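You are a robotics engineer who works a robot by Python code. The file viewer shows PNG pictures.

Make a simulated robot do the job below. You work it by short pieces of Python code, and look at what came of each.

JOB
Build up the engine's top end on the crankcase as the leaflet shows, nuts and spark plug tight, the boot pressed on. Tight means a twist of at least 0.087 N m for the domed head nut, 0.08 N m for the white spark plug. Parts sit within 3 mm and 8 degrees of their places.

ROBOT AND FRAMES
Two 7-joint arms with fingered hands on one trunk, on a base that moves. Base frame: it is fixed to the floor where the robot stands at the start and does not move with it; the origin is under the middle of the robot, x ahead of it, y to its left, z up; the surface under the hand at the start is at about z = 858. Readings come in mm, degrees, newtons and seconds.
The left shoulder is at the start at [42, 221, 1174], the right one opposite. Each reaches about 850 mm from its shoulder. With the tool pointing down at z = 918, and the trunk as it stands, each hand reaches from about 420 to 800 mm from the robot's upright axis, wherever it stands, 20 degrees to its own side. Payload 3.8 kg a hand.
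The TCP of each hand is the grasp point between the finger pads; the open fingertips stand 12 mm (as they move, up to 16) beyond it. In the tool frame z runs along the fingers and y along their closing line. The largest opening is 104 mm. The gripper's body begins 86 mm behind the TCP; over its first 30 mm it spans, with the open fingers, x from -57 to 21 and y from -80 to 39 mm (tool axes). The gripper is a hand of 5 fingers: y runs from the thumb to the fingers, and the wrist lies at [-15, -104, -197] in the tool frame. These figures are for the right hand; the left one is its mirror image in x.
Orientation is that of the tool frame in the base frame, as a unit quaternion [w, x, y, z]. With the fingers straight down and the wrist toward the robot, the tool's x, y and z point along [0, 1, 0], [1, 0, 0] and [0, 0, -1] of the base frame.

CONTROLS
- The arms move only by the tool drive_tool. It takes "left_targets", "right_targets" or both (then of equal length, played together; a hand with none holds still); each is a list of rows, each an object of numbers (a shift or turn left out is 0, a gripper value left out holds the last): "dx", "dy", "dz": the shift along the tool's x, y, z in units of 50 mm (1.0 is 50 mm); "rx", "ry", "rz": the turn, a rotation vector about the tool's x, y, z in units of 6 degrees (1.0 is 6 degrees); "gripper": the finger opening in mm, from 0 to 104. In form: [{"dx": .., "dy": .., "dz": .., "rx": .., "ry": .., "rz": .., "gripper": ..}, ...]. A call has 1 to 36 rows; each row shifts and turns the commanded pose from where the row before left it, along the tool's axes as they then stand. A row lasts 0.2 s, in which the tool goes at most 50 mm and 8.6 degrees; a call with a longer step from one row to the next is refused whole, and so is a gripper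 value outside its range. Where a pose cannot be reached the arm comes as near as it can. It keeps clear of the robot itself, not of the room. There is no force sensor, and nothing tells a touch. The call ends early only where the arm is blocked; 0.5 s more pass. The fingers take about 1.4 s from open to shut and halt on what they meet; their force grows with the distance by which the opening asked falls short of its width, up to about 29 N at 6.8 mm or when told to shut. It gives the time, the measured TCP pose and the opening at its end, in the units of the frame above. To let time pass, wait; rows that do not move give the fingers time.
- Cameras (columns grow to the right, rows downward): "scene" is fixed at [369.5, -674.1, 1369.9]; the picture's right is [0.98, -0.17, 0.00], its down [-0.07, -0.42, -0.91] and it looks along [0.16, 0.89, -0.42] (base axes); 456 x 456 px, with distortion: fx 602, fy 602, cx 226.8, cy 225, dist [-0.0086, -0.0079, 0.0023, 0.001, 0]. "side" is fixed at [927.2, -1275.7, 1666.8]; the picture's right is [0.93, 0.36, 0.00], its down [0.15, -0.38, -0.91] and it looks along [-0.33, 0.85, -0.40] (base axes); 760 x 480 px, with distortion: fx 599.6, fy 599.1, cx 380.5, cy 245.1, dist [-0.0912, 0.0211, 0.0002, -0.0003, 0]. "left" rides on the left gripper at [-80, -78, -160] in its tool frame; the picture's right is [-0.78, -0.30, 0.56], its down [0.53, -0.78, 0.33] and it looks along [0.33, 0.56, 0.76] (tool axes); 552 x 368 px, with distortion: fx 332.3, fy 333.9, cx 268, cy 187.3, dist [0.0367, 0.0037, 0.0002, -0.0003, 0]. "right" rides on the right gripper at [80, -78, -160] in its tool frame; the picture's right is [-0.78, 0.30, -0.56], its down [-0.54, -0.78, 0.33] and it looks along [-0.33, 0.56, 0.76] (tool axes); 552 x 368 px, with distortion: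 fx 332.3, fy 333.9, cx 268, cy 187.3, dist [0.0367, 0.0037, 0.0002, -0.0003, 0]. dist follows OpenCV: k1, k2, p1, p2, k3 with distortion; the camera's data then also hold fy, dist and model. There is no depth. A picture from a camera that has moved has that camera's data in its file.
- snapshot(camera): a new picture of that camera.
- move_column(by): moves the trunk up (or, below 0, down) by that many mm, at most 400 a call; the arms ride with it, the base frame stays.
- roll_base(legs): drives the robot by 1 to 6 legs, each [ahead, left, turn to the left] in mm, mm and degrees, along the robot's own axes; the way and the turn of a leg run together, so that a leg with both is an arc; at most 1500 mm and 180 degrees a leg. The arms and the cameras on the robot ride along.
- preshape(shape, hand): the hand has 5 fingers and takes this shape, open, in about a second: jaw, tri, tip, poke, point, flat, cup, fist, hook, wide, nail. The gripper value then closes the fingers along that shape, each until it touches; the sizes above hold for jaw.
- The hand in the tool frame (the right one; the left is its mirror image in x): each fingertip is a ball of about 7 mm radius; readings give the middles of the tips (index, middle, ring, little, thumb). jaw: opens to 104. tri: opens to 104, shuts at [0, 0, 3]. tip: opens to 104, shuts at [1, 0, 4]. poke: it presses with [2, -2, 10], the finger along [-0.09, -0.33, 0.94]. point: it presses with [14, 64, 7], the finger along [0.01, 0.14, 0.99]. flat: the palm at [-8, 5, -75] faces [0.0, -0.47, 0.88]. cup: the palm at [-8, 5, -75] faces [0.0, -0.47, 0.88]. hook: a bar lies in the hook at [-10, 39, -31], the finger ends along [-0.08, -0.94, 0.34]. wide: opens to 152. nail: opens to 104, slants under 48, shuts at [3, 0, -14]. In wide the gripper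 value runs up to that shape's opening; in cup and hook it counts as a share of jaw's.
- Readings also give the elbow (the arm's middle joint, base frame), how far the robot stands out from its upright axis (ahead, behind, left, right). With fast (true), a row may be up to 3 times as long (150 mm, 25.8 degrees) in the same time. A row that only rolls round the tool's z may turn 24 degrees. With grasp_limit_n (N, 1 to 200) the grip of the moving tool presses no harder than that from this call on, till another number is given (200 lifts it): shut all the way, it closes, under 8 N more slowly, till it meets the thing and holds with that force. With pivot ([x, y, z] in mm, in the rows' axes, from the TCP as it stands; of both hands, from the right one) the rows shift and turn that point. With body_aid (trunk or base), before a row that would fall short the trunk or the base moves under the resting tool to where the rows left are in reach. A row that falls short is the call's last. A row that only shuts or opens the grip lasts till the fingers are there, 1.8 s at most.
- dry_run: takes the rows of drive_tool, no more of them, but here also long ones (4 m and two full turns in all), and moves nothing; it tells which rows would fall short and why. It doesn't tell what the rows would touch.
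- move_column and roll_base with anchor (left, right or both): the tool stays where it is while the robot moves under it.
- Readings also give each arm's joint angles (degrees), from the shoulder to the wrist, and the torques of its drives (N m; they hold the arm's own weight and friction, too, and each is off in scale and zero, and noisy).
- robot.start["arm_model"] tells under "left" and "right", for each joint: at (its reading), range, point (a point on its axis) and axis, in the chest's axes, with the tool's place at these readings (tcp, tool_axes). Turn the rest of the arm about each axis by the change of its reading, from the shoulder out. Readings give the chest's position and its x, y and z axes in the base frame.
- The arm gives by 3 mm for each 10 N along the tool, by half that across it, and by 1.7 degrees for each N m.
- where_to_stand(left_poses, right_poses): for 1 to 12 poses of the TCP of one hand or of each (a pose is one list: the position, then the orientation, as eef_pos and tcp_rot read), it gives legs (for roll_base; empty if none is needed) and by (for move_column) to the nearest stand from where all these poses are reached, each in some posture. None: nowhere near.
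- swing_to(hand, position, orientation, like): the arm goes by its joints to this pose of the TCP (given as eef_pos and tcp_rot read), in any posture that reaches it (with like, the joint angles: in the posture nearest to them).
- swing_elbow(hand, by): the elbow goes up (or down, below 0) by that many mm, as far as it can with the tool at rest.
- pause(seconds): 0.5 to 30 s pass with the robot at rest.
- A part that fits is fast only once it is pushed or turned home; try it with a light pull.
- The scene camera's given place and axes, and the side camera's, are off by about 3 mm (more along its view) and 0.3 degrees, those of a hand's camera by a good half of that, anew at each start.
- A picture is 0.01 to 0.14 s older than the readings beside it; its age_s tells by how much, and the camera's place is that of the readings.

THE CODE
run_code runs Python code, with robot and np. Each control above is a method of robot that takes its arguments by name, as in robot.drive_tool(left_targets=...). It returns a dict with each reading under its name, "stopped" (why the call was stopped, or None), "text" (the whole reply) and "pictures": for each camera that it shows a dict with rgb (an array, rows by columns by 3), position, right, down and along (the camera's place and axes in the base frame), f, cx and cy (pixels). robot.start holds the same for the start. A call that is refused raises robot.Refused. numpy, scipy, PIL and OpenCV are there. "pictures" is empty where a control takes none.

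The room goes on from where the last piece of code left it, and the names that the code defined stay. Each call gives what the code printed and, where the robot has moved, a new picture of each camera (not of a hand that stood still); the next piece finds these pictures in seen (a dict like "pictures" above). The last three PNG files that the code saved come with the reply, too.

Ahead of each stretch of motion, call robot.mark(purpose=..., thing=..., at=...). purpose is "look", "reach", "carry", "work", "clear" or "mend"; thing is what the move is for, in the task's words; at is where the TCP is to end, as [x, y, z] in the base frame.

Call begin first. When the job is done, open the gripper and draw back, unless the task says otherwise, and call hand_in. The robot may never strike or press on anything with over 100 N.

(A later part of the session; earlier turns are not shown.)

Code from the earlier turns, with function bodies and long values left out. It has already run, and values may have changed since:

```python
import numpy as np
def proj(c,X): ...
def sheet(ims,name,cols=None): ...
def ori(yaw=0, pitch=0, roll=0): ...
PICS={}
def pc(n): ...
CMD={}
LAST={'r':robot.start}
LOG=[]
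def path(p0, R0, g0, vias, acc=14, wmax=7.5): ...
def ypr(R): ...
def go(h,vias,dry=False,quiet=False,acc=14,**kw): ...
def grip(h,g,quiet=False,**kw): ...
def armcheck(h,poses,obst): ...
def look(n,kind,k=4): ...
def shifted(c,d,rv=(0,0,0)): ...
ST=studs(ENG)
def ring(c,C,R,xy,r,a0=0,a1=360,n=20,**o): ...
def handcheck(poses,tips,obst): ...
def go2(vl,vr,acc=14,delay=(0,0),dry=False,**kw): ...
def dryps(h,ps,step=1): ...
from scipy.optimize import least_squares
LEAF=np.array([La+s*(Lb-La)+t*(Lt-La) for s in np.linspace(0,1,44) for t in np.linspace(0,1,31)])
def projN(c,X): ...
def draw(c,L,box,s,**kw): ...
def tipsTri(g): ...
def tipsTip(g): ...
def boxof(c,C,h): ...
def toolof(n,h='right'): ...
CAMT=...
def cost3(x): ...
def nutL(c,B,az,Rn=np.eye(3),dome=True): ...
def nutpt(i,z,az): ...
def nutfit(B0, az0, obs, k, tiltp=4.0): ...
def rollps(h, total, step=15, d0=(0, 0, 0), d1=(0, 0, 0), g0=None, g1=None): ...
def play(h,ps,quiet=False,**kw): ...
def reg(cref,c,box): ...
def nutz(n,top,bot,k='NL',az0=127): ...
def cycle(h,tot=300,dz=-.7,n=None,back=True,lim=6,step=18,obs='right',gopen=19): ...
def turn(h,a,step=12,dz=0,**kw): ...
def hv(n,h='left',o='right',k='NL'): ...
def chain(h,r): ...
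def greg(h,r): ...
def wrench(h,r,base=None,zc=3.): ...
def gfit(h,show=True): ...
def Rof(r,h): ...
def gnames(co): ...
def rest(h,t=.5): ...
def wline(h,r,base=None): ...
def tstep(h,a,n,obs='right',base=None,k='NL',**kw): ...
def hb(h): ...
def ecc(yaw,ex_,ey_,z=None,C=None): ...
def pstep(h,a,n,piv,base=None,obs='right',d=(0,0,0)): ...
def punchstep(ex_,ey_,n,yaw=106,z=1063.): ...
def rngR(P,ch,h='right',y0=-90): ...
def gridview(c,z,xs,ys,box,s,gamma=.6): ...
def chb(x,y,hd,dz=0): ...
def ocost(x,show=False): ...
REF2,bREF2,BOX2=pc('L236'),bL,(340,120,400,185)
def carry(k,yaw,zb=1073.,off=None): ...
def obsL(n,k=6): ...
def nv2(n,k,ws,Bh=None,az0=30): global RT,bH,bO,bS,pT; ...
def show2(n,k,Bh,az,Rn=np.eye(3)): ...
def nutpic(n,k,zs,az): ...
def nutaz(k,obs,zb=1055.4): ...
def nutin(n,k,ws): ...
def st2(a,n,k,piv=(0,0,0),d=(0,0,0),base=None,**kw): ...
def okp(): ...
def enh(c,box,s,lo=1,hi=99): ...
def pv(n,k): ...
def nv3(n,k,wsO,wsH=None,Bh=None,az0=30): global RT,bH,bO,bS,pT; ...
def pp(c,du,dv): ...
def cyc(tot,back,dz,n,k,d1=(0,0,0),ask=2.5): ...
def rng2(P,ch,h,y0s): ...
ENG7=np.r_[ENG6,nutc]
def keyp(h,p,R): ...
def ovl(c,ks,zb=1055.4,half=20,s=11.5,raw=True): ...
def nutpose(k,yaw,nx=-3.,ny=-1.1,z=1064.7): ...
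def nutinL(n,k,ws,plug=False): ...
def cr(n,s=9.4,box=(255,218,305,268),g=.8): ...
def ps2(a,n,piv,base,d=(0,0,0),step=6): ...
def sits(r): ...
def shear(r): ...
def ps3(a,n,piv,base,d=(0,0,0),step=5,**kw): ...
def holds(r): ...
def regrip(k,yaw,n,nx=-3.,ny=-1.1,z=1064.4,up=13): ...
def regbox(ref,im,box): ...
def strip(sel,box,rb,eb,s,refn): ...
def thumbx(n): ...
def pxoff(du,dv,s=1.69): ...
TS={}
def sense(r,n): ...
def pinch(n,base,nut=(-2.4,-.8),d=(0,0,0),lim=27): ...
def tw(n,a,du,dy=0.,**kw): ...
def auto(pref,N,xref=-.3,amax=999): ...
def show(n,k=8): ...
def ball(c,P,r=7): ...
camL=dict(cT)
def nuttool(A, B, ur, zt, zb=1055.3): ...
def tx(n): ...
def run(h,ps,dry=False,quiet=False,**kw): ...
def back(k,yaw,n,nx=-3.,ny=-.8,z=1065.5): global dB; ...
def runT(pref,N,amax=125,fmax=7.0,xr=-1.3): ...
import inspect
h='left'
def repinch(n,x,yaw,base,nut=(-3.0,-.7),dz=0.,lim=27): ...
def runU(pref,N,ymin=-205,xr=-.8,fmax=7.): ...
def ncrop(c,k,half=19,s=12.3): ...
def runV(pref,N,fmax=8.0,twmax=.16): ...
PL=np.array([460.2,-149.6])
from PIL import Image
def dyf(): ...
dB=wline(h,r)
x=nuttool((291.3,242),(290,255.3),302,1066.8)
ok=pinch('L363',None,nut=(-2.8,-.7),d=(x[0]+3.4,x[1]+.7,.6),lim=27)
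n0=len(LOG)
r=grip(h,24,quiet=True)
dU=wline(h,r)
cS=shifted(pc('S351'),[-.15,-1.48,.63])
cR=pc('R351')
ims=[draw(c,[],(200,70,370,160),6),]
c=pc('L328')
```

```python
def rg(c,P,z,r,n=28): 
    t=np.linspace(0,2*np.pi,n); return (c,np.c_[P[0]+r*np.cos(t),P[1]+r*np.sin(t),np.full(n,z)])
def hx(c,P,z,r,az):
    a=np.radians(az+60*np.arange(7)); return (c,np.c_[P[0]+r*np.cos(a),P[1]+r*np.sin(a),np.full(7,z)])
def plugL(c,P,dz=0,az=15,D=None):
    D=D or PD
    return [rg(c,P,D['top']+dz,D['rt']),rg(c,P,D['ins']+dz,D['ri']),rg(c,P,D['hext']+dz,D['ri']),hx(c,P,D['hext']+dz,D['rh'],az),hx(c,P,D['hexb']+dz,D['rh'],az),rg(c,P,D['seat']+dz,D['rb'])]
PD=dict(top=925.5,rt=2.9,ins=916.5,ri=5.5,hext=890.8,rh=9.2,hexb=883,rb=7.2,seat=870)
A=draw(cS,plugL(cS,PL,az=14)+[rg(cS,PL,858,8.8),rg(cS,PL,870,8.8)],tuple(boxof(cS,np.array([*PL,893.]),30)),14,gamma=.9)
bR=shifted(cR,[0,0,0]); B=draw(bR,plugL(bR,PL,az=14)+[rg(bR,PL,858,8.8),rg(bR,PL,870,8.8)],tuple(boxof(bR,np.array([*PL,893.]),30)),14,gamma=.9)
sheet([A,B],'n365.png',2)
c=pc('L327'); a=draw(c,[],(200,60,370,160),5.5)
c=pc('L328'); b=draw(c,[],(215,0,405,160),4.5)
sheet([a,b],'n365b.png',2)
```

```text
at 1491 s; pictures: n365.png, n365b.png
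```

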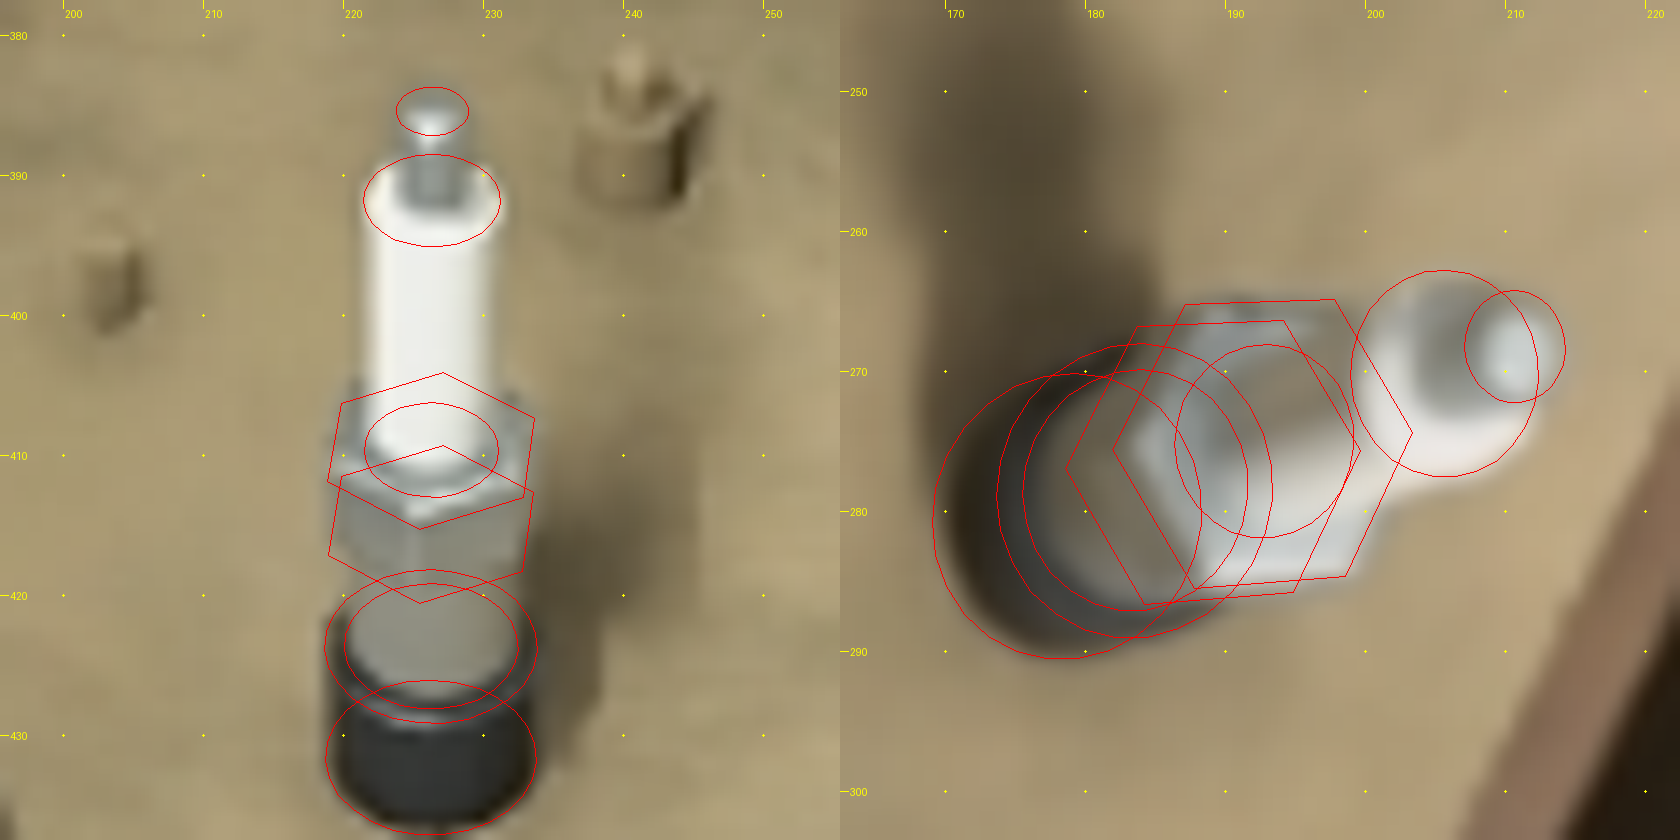

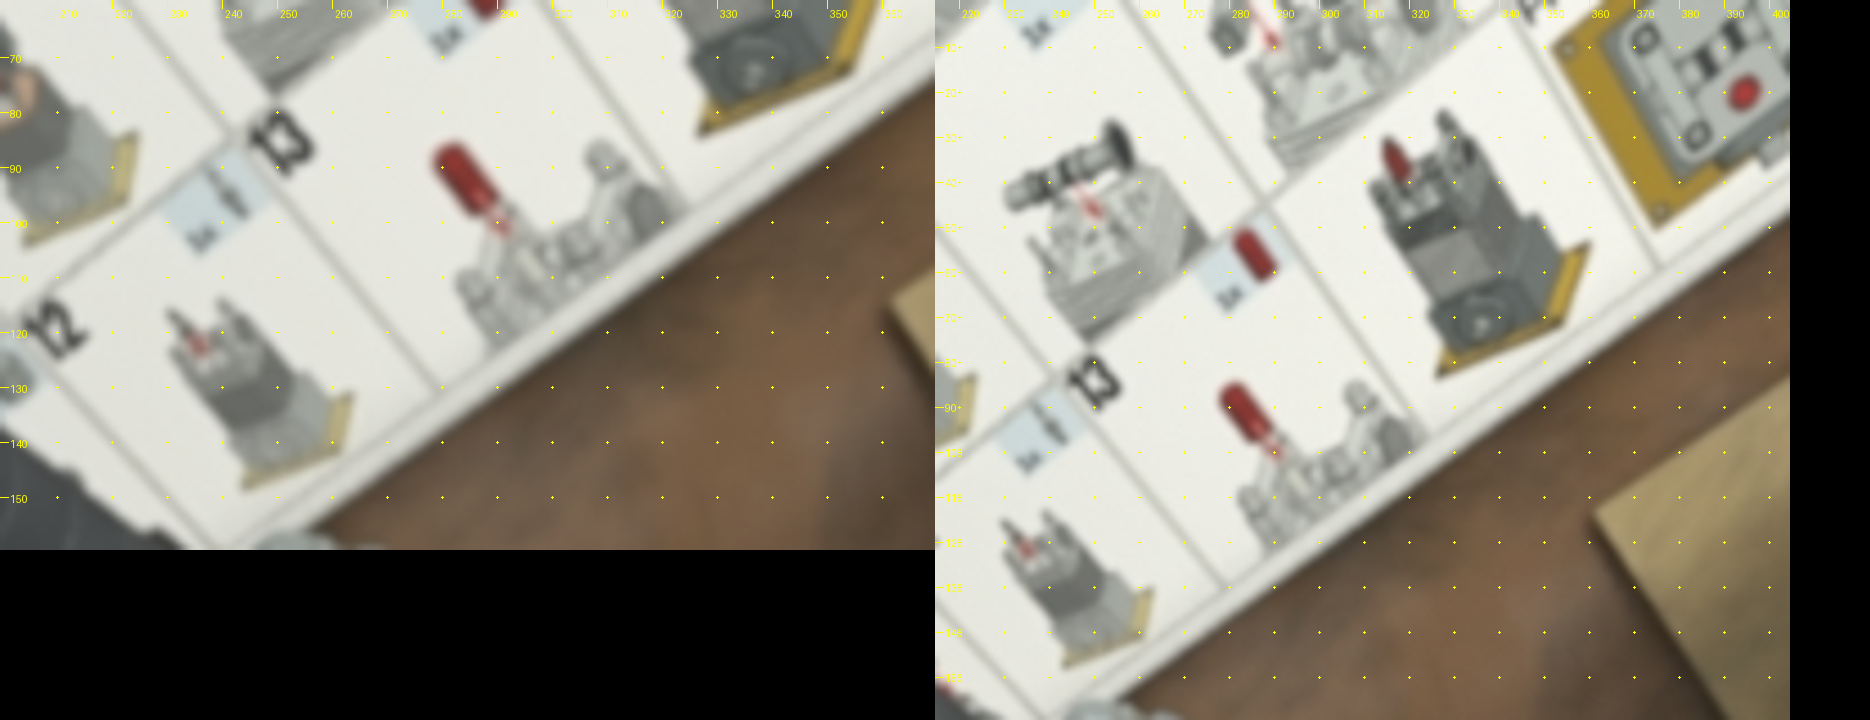

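```python
PD=dict(top=925.5,rt=2.7,ins=917.5,ri=5.3,hext=892.5,rh=9.1,hexb=884.5,rb=7.0,seat=871)
print(REF2['position'].round(0),REF2['along'].round(2),BOX2)
Image.fromarray(REF2['rgb'].astype('uint8')).resize((1104,736)).save('n366.png')
print({k:(np.round(v,2) if not np.isscalar(v) else v) for k,v in CAMT.items() if k in('position','right','down','along')})
print({k:(np.round(v,2)) for k,v in camL.items() if k in('position','right','down','along')})
print(tipsTri,tipsTip)
print(LAST['r']['text'][:1800])
# how the last nut was run down
i0=[i for i,e in enumerate(LOG) if e[0]=='right'][-40:]
for i in i0:
    e=LOG[i]; print(e[3]['time_s'],round(ypr(e[1][1])[0]),e[1][0].round(1),e[2],e[3]['right_gripper_width'],e[3]['right_fingertips'][0],e[3]['right_fingertips'][1],e[3]['right_fingertips'][4])
```

```text
[ 306.  324. 1157.] [ 0.72 -0.2  -0.67] (340, 120, 400, 185)
{'position': array([  79.85,  -78.2 , -160.71]), 'right': array([-0.78,  0.3 , -0.56]), 'down': array([-0.53, -0.78,  0.33]), 'along': array([-0.33,  0.55,  0.76])}
{'position': array([ -79.63,  -79.59, -159.28]), 'right': array([-0.78, -0.3 ,  0.56]), 'down': array([ 0.54, -0.78,  0.33]), 'along': array([0.33, 0.56, 0.76])}
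<function tipsTri at 0x7f3b84544900> <function tipsTip at 0x7f3b845447c0>
time_s: 1490.9
left_eef_pos: [508.2, 159.0, 1066.6]
left_tcp_rot: [0.001, 0.96, -0.282, 0.001]
left_gripper_width: 26.5
left_shape: tip
left_fingertips: [[-0.3, 18.9, 4.7], [8.6, -3.5, -47.7], [25.1, -5.9, -57.4], [36.8, -7.2, -63.0], [-0.1, -19.5, 3.9]]
left_joint angles: [93.8, 13.6, -95.6, 59.9, 131.3, -85.7, -90.6]
left_joint torques: [16.93, 0.73, 5.58, -0.05, 0.76, -0.04, -0.02]
left_elbow: [293.7, 403.1, 1280.6]
right_eef_pos: [458.9, -148.1, 997.8]
right_tcp_rot: [-0.001, 0.606, 0.795, 0.005]
right_gripper_width: 25.5
right_shape: tri
right_fingertips: [[8.2, 20.4, 3.8], [-9.3, 20.2, 3.6], [-24.7, -7.5, -56.0], [-36.1, -8.4, -61.4], [-0.2, -20.8, 2.3]]
right_joint angles: [109.6, 101.9, -123.5, 137.7, -129.3, 52.0, -136.1]
right_joint torques: [3.53, -4.27, 5.05, 1.18, -0.34, -0.55, -0.11]
right_elbow: [127.8, -415.3, 1249.5]
left joints allow a turn about the tool's z of: [50.0, -260.0]
trunk travel left (down, up): [-346.0, 110.0]
robot x, y, heading: [37.7, 85.7, 11.3]
stands out: [621.0, 358.0, 349.0, 583.0]
chest position: [18.7, 84.4, 1275.8]
chest axes: [[0.9808, 0.1923, -0.0336], [-0.1924, 0.9813, 0.0002], [0.033, 0.0063, 0.9994]]
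1175.6 16 [ 497.8  213.1 1065.9] 2.5 4.0 [8.5, 8.1, 4.3] [-8.5, 9.1, 3.0] [0.3, -10.3, 3.3]
1180.1 76 [ 497.8  213.1 1065.7] 2.5 1.4 [8.9, 5.1, 4.4] [-9.5, 6.8, 2.7] [0.2, -7.3, 2.2]
1181.1 76 [ 497.8  213.1 1065.7] 19 20.4 [9.0, 17.0, 4.0] [-10.0, 17.5, 3.0] [0.0, -17.6, 3.6]
1184.7 16 [ 497.8  213.1 1065.7] 19 19.6 [9.1, 16.3, 3.9] [-9.5, 16.7, 4.3] [0.0, -17.6, 3.6]
1191.4 16 [ 497.8  213.1 1065.7] 2.5 4.0 [9.3, 6.7, 2.4] [-9.1, 6.8, 2.3] [0.0, -8.2, 1.6]
1194.2 -114 [ 497.8  213.1 1065.7] 2.5 1.1 [8.7, 6.1, 3.9] [-9.1, 6.7, 4.5] [-2.6, -9.9, 2.8]
1196.1 -164 [ 497.8  213.1 1065.7] 2.5 0.3 [8.7, 6.1, 3.9] [-9.1, 6.7, 4.5] [0.8, -11.4, 3.8]
1197.4 -164 [ 497.8  213.1 1065.7] 20 20.8 [9.2, 16.4, 3.3] [-9.0, 16.9, 3.2] [0.1, -18.9, 3.6]
1202.9 -55 [652.8 -63.2 880. ] 24 21.5 [9.0, 18.7, 3.9] [-9.3, 19.0, 4.5] [-0.9, -19.8, 4.0]
1203.8 -55 [652.3 -64.9 871.4] 20 18.4 [9.1, 17.5, 4.3] [-8.8, 17.1, 3.8] [0.2, -18.0, 3.8]
1205.1 -55 [652.3 -64.9 871.4] 2.5 7.0 [8.6, 9.3, 4.2] [-8.7, 9.7, 2.6] [-0.1, -9.3, 1.5]
1210.1 38 [ 447.6  141.1 1083.2] 2.5 6.5 [8.6, 9.3, 4.2] [-8.7, 9.7, 2.6] [-0.2, -8.8, 2.2]
1210.6 38 [ 447.6  141.1 1083.2] 2.5 6.5 [8.6, 9.3, 4.2] [-8.7, 9.7, 2.6] [-0.2, -8.8, 2.2]
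1211.7 38 [ 446.9  139.4 1072.7] 2.5 6.6 [8.6, 9.3, 4.2] [-8.7, 9.7, 2.6] [-0.2, -8.8, 2.2]
1212.4 38 [ 447.2  141.3 1077. ] 2.5 6.4 [8.6, 9.3, 4.2] [-8.7, 9.7, 2.6] [-0.2, -8.8, 2.2]
1212.9 38 [ 447.2  141.3 1077. ] 2.5 6.2 [8.6, 9.3, 4.2] [-8.7, 9.7, 2.6] [-0.2, -8.8, 2.2]
1213.8 38 [ 447.2  141.3 1072.2] 2.5 6.2 [8.6, 9.3, 4.2] [-8.7, 9.7, 2.6] [-0.2, -8.7, 1.3]
1214.3 38 [ 447.2  141.3 1072.2] 2.5 6.2 [8.6, 9.3, 4.2] [-8.7, 9.7, 2.6] [-0.2, -8.7, 1.3]
1215.0 38 [ 448.5  141.8 1067.6] 2.5 6.1 [8.1, 8.7, 3.9] [-8.3, 8.1, 3.1] [0.0, -9.8, 2.8]
1215.5 38 [ 448.5  141.8 1067.6] 2.5 6.1 [8.1, 8.7, 3.9] [-8.3, 8.1, 3.1] [0.0, -9.8, 2.8]
1220.1 76 [ 448.5  141.8 1066.9] 2.5 7.2 [8.6, 7.7, 4.1] [-8.9, 10.3, 2.5] [-0.2, -9.3, 1.7]
1221.6 76 [ 448.5  141.8 1066.9] 19 18.8 [8.9, 17.3, 3.6] [-8.9, 15.4, 4.6] [-0.8, -16.9, 2.5]
1225.5 16 [ 448.5  141.8 1066.7] 19 19.0 [8.9, 17.3, 3.6] [-8.9, 15.4, 4.6] [-0.8, -16.9, 2.5]
1226.6 16 [ 448.5  141.8 1066.7] 2.5 8.5 [8.3, 11.4, 4.2] [-9.2, 10.7, 2.4] [0.5, -11.1, 2.1]
1231.3 76 [ 448.5  141.8 1066.2] 2.5 7.6 [8.8, 11.1, 3.3] [-8.8, 7.3, 2.9] [1.1, -10.3, 3.1]
1232.8 76 [ 448.5  141.8 1066.2] 19 18.3 [9.5, 17.1, 4.1] [-9.2, 16.5, 4.4] [-0.4, -16.8, 2.6]
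1236.5 16 [ 448.5  141.8 1066.2] 19 19.5 [9.5, 17.1, 4.1] [-9.2, 16.5, 4.4] [-0.4, -16.8, 2.6]
1237.9 16 [ 448.5  141.8 1066.2] 2.5 5.3 [9.2, 9.9, 3.2] [-9.1, 8.1, 3.8] [0.2, -11.0, 3.6]
1242.4 76 [ 448.5  141.8 1065.9] 2.5 2.1 [8.1, 7.3, 2.9] [-8.1, 8.0, 5.2] [1.2, -10.1, 3.4]
1243.8 76 [ 448.5  141.8 1065.9] 19 17.7 [8.5, 16.2, 4.2] [-8.2, 16.7, 3.4] [0.2, -17.9, 3.2]
1247.5 16 [ 448.5  141.8 1065.9] 19 17.8 [8.8, 17.5, 3.9] [-8.2, 16.7, 3.4] [0.2, -17.9, 3.2]
1248.6 16 [ 448.5  141.8 1065.9] 2.5 8.6 [9.4, 10.0, 4.2] [-9.0, 8.6, 2.8] [-0.2, -11.1, 2.8]
1253.3 76 [ 448.5  141.8 1065.7] 2.5 5.3 [7.8, 6.4, 3.8] [-8.8, 8.2, 3.0] [0.0, -6.6, 2.5]
1254.9 76 [ 448.5  141.8 1065.7] 19 17.1 [9.0, 16.6, 3.3] [-8.1, 16.0, 3.7] [-0.1, -16.7, 3.2]
1258.6 16 [ 448.5  141.8 1065.7] 19 17.4 [9.0, 16.6, 3.3] [-9.1, 15.4, 3.6] [-0.1, -16.7, 3.2]
1259.9 16 [ 448.5  141.8 1065.7] 2.5 5.4 [8.0, 6.9, 3.6] [-7.9, 7.0, 2.5] [-0.6, -6.8, 2.5]
1263.5 -164 [ 448.5  141.8 1065.7] 2.5 2.7 [7.9, 6.6, 4.5] [-9.1, 5.6, 3.9] [-3.2, -7.6, 1.6]
1264.6 -164 [ 448.5  141.8 1065.7] 19 19.6 [8.9, 17.9, 4.4] [-9.4, 16.1, 3.6] [-0.6, -17.1, 2.9]
1273.8 15 [ 433.   -24.4 1000. ] 26 25.5 [8.2, 20.4, 3.8] [-9.3, 20.2, 3.6] [-0.2, -20.8, 2.3]
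1275.9 15 [ 458.6 -153.2 1000. ] 26 25.5 [8.2, 20.4, 3.8] [-9.3, 20.2, 3.6] [-0.2, -20.8, 2.3]
at 1491 s; pictures: n366.png
```

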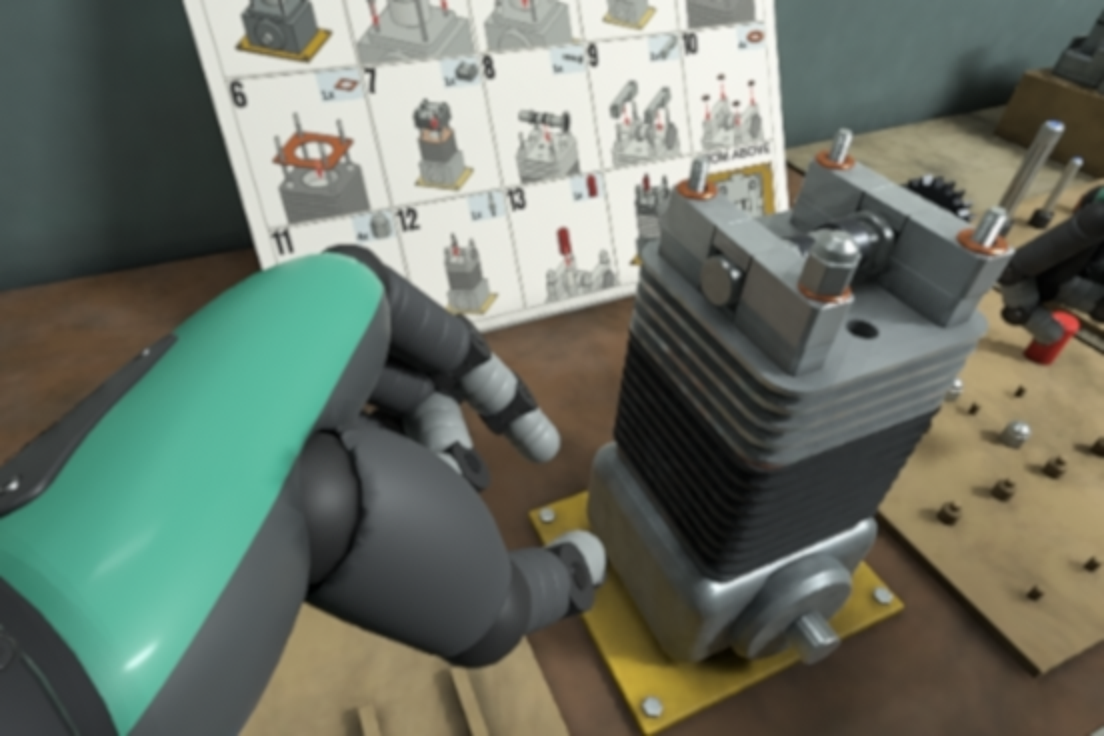

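```python
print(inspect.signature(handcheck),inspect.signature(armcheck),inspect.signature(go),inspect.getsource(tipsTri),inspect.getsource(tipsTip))
# plug in the right camera
cR=pc('R351')
def mR(x):
    P=PL+x[:2]; dz=x[2]
    return [ring(cR,np.array([*P,858+dz]),np.eye(3),(0,0),8.7,60,215), ring(cR,np.array([*P,PD['ins']+dz]),np.eye(3),(0,0),5.3,0,360)]
pts=[((188.5,264.8),),((183.5,275),),((188.5,285.2),),((199.5,284.6),)]
def f(x):
    U=projN(cR,hx(cR,PL+x[:2],PD['hext'],x[3],x[2])[1][:6]); r=[]
    for q, in pts: d=U-q; r+=list(d[np.argmin(np.hypot(*d.T))])
    return np.r_[r,np.array(proj(cR,np.array([*(PL+x[:2]),925.5])))-[211,268.9]]
s=least_squares(f,[0,0,14,9.1]); print(s.x.round(2),s.fun.round(1))
pT,RT=toolof('R351'); v=RT.T@(np.array([*(PL+s.x[:2]),910.])-pT); print('tool',pT.round(1),ypr(RT),'plug in tool',v.round(1),CMD['right'][0])
Robs=ori(4,11,-41); pobs=np.array([409.,286.,1008.])
p0,R0=CMD['left']
vl=[dict(p=p0+[0,0,22],R=R0,g=24,v=12),dict(p=np.array([470,245,1100.]),R=ori(-65,4,-15),g=24,v=30),dict(p=np.array([420,290,1060.]),R=ori(-15,9,-34),g=24,v=30),dict(p=pobs,R=Robs,g=24,v=25)]
psL=path(p0,R0,24,vl); print(len(psL)); print(dryps('left',psL)[:600])
print(handcheck(psL[3:],LAST['r']['left_fingertips'],ENG7,np.array([1,2,0.])))
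try: print(armcheck('left',psL,np.r_[ENG7,LEAF]))
except Exception as e: print('ERR',e)
```

```text
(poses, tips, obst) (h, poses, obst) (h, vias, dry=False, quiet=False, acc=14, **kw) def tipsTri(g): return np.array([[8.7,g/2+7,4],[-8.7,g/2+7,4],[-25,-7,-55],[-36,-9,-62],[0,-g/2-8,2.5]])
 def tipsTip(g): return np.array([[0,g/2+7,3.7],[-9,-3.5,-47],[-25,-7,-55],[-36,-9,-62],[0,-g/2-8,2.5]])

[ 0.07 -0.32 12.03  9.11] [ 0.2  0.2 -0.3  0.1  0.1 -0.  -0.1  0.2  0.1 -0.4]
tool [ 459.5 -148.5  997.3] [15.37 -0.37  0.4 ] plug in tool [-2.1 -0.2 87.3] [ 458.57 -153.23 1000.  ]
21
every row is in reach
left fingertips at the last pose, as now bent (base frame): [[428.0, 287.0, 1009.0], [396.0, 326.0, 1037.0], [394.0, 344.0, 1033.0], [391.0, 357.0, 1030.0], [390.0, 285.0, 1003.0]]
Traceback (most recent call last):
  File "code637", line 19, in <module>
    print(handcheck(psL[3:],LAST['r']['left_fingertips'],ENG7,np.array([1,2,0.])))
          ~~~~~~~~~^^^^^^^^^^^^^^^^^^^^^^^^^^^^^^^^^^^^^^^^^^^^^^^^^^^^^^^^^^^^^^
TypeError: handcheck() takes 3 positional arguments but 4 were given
at 1491 s; pictures: scene, side
```

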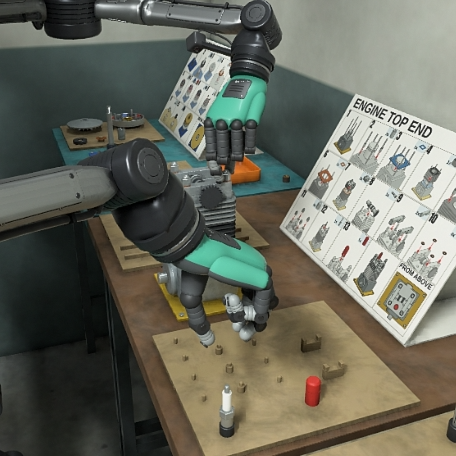

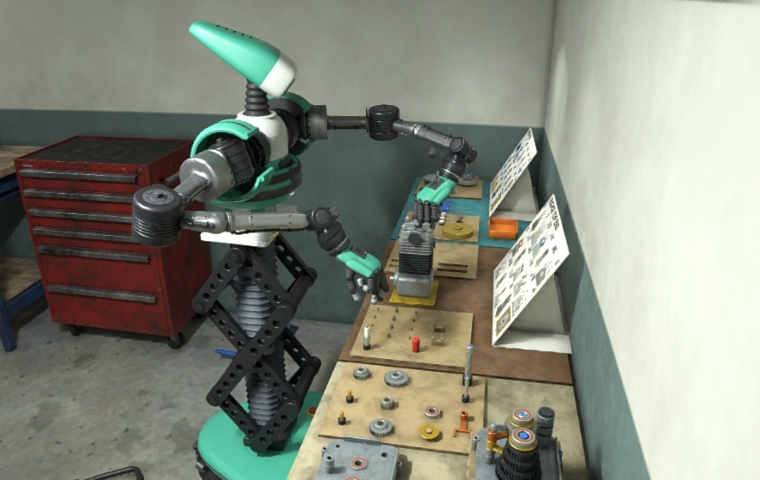

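```python
print(handcheck(psL[3:],LAST['r']['left_fingertips'],ENG7))
print(armcheck('left',psL,np.r_[ENG7,LEAF]))
PLG=PL+s.x[:2]; R=ori(15,0); pg=np.array([*PLG,913.])-R@[0,1.5,0]-[.9,4.3,-2.5]; print(pg)
vr=[dict(p=pg+[0,0,25],R=R,g=26,v=18),dict(p=pg,R=R,g=22,v=7)]
P=go2(vl,vr,dry=True)
print(armcheck('right',P['right'],np.r_[ENG7,LEAF]))
```

```text
(np.float64(11.0), 1, 14, array([ 501.,  210., 1070.]))
{'fore': 166, 'wrist': 112, 'cam': 141, 'upper': 261} q [  77.   81. -105.  130.   23.  -12.   96.] e 0.1
None
[ 457.92 -154.61  915.5 ]
21 every row is in reach
left fingertips at the last pose, as now bent (base frame): [[428.0, 287.0, 1009.0], [396.0, 326.0, 1037.0], [394.0, 344.0, 1033.0], [391.0, 357.0, 1030.0], [390.0, 285.0, 1003.0]]
right fingertips at the last pose, as now bent (base frame): [[475.0, -135.0, 909.0], [480.0, -152.0, 909.0], [458.0, -175.0, 969.0], [460.0, -186.0, 974.0], [438.0, -154.0, 910.0]]
{'fore': 300, 'wrist': 275, 'cam': 214, 'upper': 422} q [ 104.   95. -135.  130. -147.   41. -123.] e 0.2
None
at 1491 s; pictures: scene, side
```

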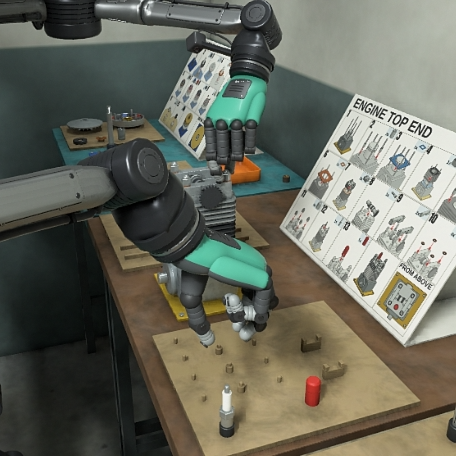

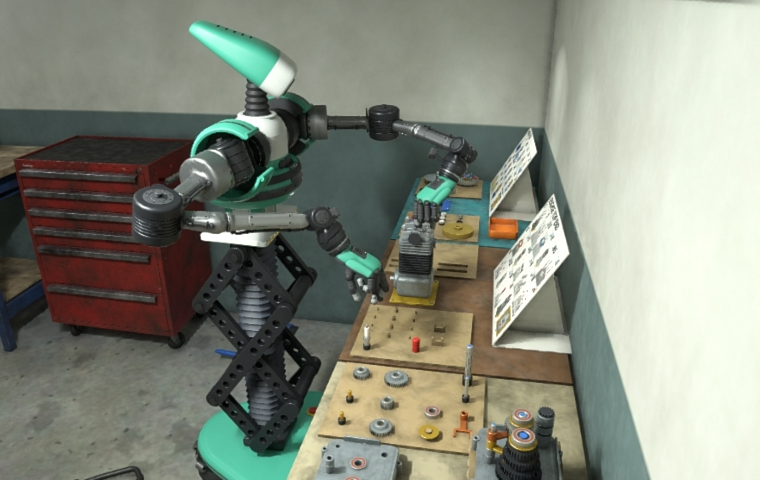

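```python
robot.mark(purpose='reach',thing='white spark plug',at=[float(v) for v in pg])
r=go2(vl,vr,delay=(0,11))
cR=look('R367',"right",8); cS=shifted(look('S367','scene',8),[-.15,-1.48,.63]); cL=look('L367','left',8)
A=draw(cS,plugL(cS,PLG,az=12),tuple(boxof(cS,np.array([*PL,900.]),36)),11,gamma=.8)
B=draw(cR,plugL(cR,PLG,az=12)+[rg(cR,PLG,858,8.7)],tuple(boxof(cR,np.array([*PL,897.]),45)),9,gamma=.9)
sheet([A,B],'n367.png',2); dBR=wline('right',r)
```

```text
left t 1495.7 cmd [ 409.  286. 1008.] read-cmd [-2.2  2.2  2.5] rot [-0.28  0.17  0.21] ypr [  4.26 -10.81 -41.27] w 26.4 stop None
   q [80.1, 81.9, -107.6, 130.4, 23.8, -11.3, 96.2] tq [8.14, 1.94, 5.16, 1.86, -0.06, 0.54, -0.06] chest [18.0, 84.6, 1277.0]
   tips [[-0.3, 18.9, 4.7], [8.9, -3.9, -47.6], [25.6, -7.2, -55.1], [37.6, -8.5, -61.9], [-0.1, -19.5, 3.9]]
right t 1495.7 cmd [ 457.92 -154.61  915.5 ] read-cmd [ 0.18  7.71 -2.8 ] rot [ 0.52 -0.26  0.37] ypr [15.36 -0.39  0.44] w 21.9 stop None
   q [93.8, 92.8, -125.7, 130.2, -149.1, 39.6, -118.7] tq [5.01, -1.4, 4.98, 1.58, -0.3, -0.31, -0.17] chest [18.0, 84.6, 1277.0]
   tips [[7.5, 16.9, 4.6], [-9.0, 17.9, 3.3], [-24.0, -7.6, -54.6], [-36.1, -8.4, -61.4], [-0.4, -19.2, 2.9]]
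1495.7 yaw 15 w 21.9 F [-0.5 -2.3 -2.9] Mxy [0. 0.] twist -0.066 [7.5, 16.9, 4.6] [-9.0, 17.9, 3.3] [-0.4, -19.2, 2.9] z 912.7
at 1496 s; pictures: scene, right, left, side, n367.png
```

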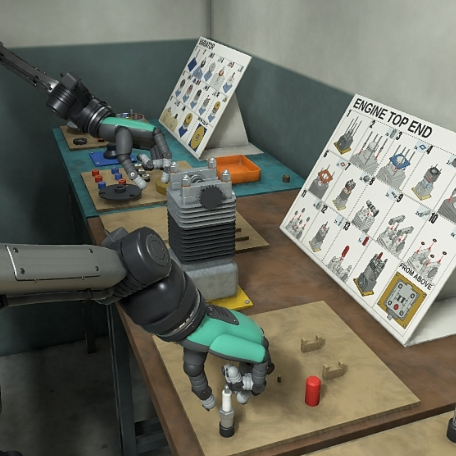

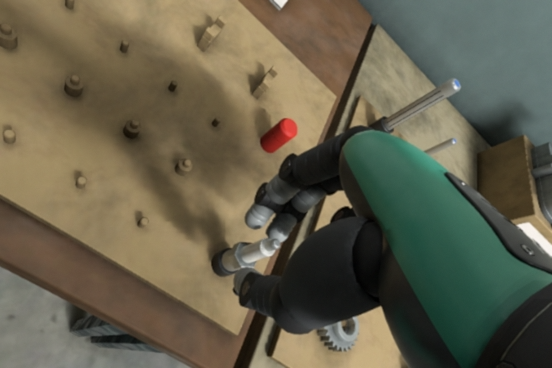

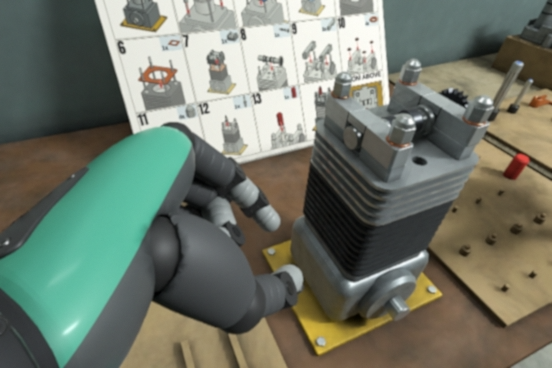

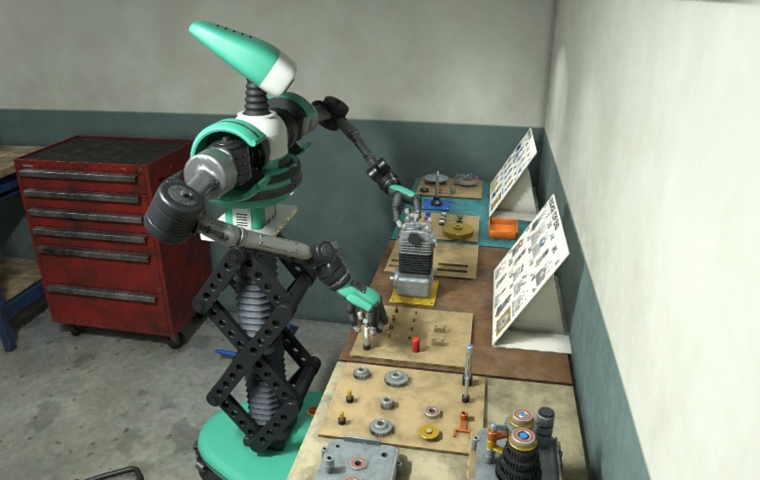

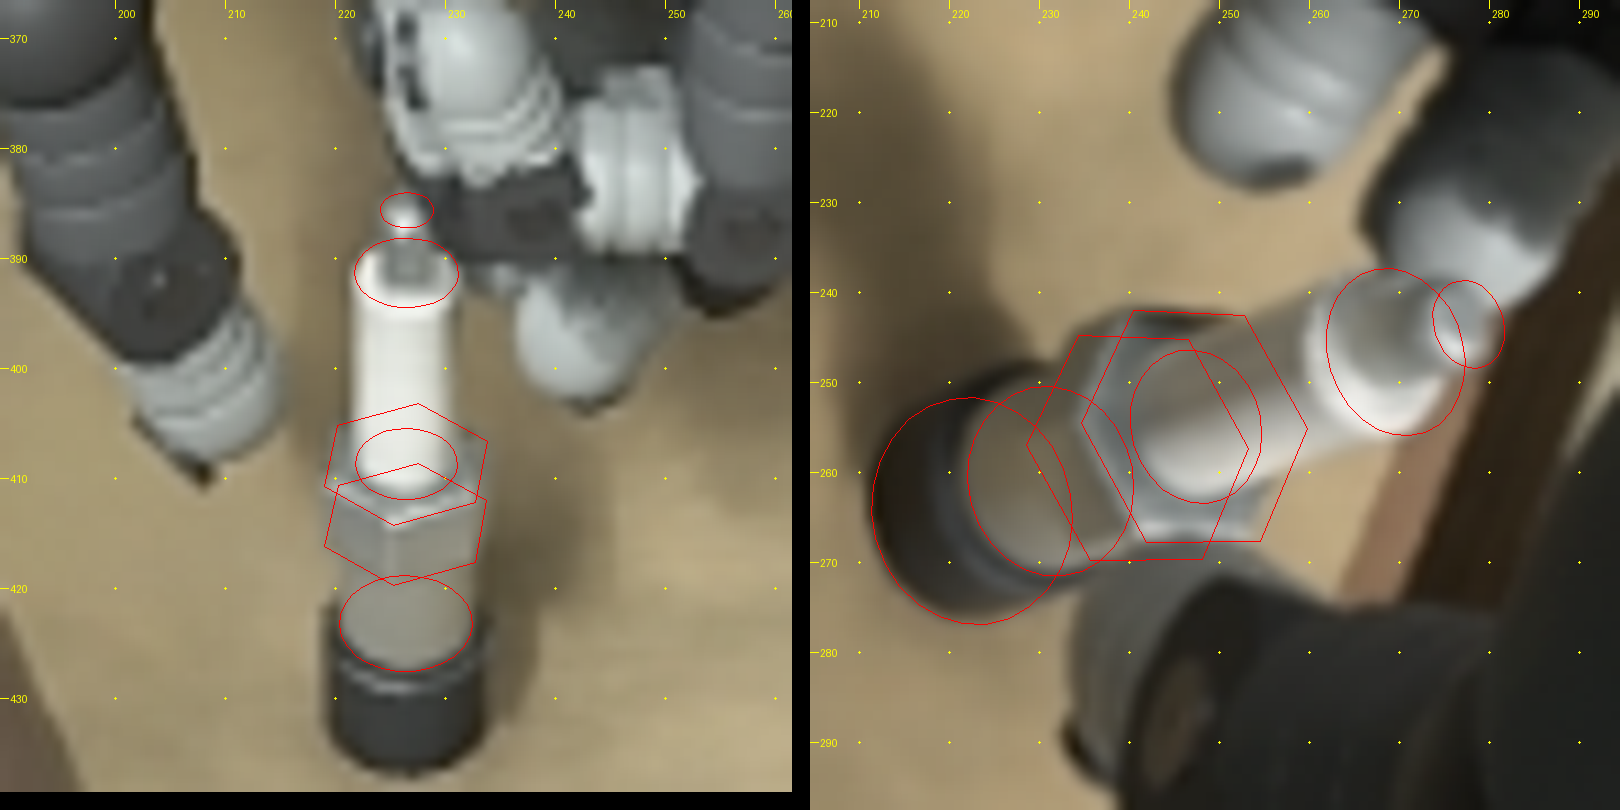

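```python
pts=[(239.8,242.3),(234,254.5),(240.8,267.6)]
def f(x):
    U=projN(cR,hx(cR,PLG+x[:2],PD['hext'],9.1,x[2])[1][:6]); r=[]
    for q in pts: d=U-q; r+=list(d[np.argmin(np.hypot(*d.T))])
    return np.r_[r,np.array(proj(cR,np.array([*(PLG+x[:2]),925.5])))-[276.5,243.8]]
s=least_squares(f,[0,0,12.]); print(s.x.round(2),s.fun.round(1))
pT,RT=toolof('R367'); v=RT.T@(np.array([*(PLG+s.x[:2]),909.5])-pT); print('tool',pT.round(1),ypr(RT),'plug in tool',v.round(1))
hR='right'; p,R=CMD[hR]; p1=p+R@[v[0]+.3,v[1]-1.3,0]; print(p1-p)
r=play(hR,[((p+p1)/2,R,22),(p1,R,22)],quiet=True); print(np.array(r['right_eef_pos'])-p1)
r=grip(hR,2.5,quiet=True,grasp_limit_n=6); wline(hR,r,dBR)
cR=look('R368',"right",8); cS=shifted(look('S368','scene',8),[-.15,-1.48,.63])
A=draw(cS,plugL(cS,PLG,az=12),tuple(boxof(cS,np.array([*PL,900.]),36)),11,gamma=.8)
B=draw(cR,plugL(cR,PLG,az=12)+[rg(cR,PLG,858,8.7)],tuple(boxof(cR,np.array([*PL,897.]),45)),9,gamma=.9)
sheet([A,B],'n368.png',2)
```

```text
[-0.53  0.38 10.76] [-0.  -0.2 -0.3 -0.  -0.   0.2  0.3 -0. ]
tool [ 458.8 -148.2  912.1] [15.31 -0.44  0.38] plug in tool [-1.6  0.6  2.6]
[-0.37 -1.46  0.  ]
[-0.55  6.37 -2.  ]
1498.1 yaw 15 w 5.6 F [0.7 2.6 3.4] Mxy [-0. -0.] twist 0.068 [7.9, 9.4, 3.6] [-9.2, 9.8, 2.3] [1.3, -7.9, 0.9] z 913.5
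at 1498 s; pictures: scene, right, side, n368.png
```

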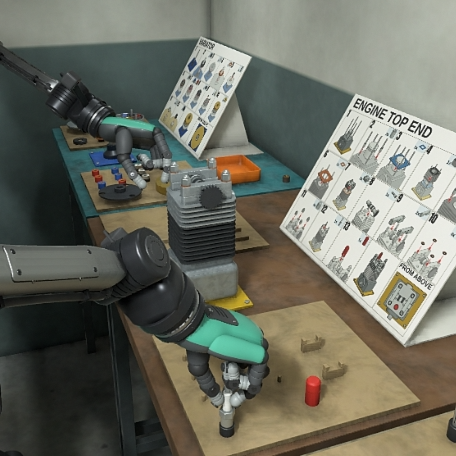

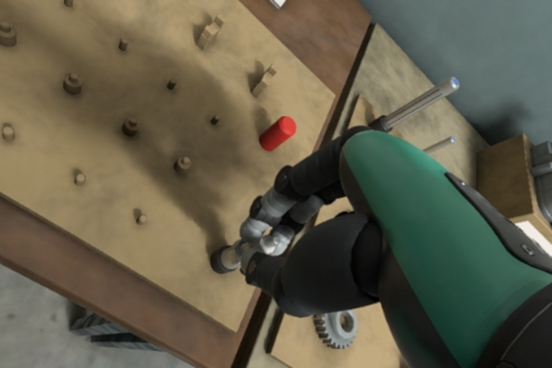

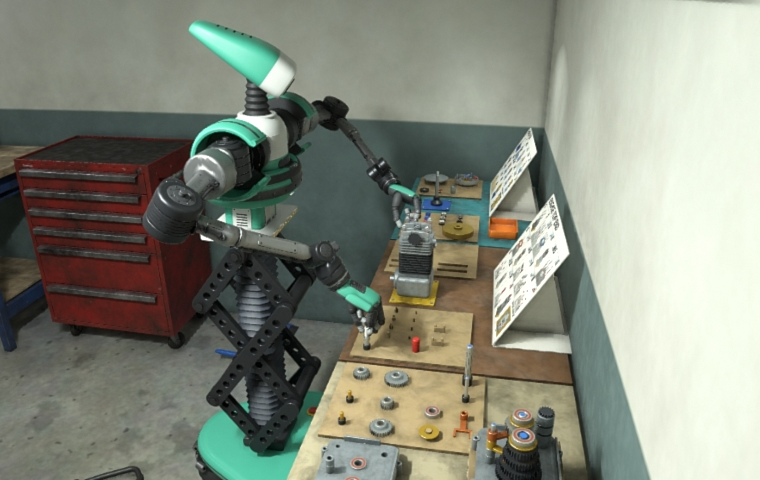

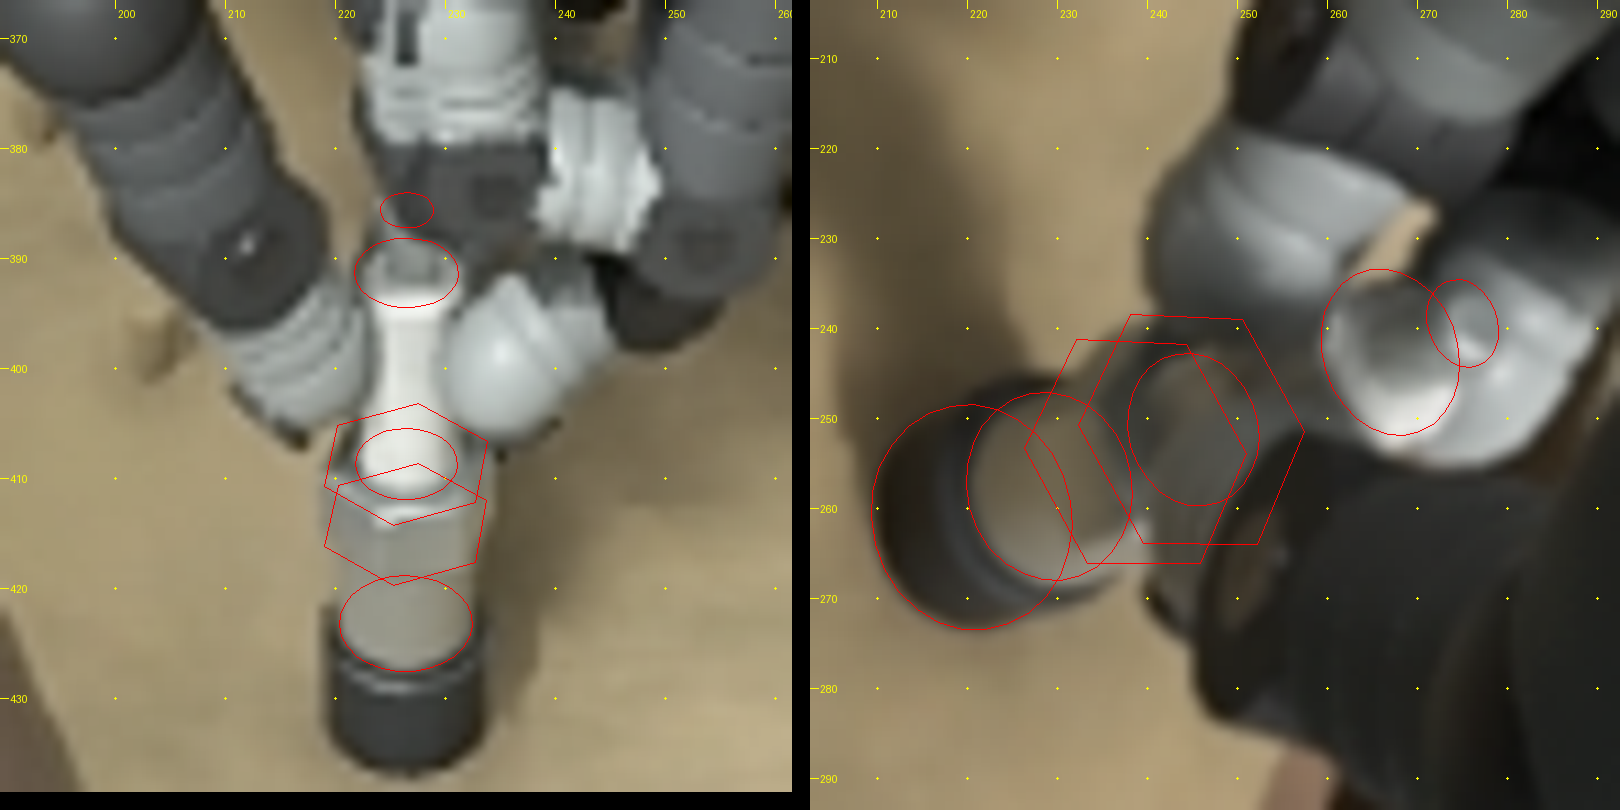

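```python
p,R=CMD[hR]
robot.mark(purpose='carry',thing='white spark plug',at=[float(ST['PH'][0]),float(ST['PH'][1]),1078.])
r=play(hR,[(p+[0,0,z],R,2.5) for z in(2,6,11,17,24,30,34)],quiet=True); wline(hR,r)
cR=look('R369',"right",8); cS=shifted(look('S369','scene',10),[-.15,-1.48,.63]); pT,RT=toolof('R369'); print(pT.round(1),ypr(RT))
dz=34
A=draw(cS,[],tuple(boxof(cS,np.array([*PL,915.]),36)),11,gamma=.8)
A2=draw(cS,plugL(cS,PLG,dz,az=35)+[rg(cS,PLG,858.5+dz,4.7)],tuple(boxof(cS,np.array([*PL,915.]),36)),11,gamma=.8)
B=draw(cR,[],(200,215,290,290),9,gamma=.8)
sheet([A,A2,B],'n369.png',2)
```

```text
1499.8 yaw 15 w 5.6 F [0.2 0.1 0.2] Mxy [0. 0.] twist -0.007 [7.9, 9.4, 3.6] [-9.2, 9.8, 2.3] [-0.4, -8.6, 2.4] z 947.8
[ 457.6 -149.1  949.1] [15.26 -0.44  0.33]
at 1500 s; pictures: scene, right, side, n369.png
```

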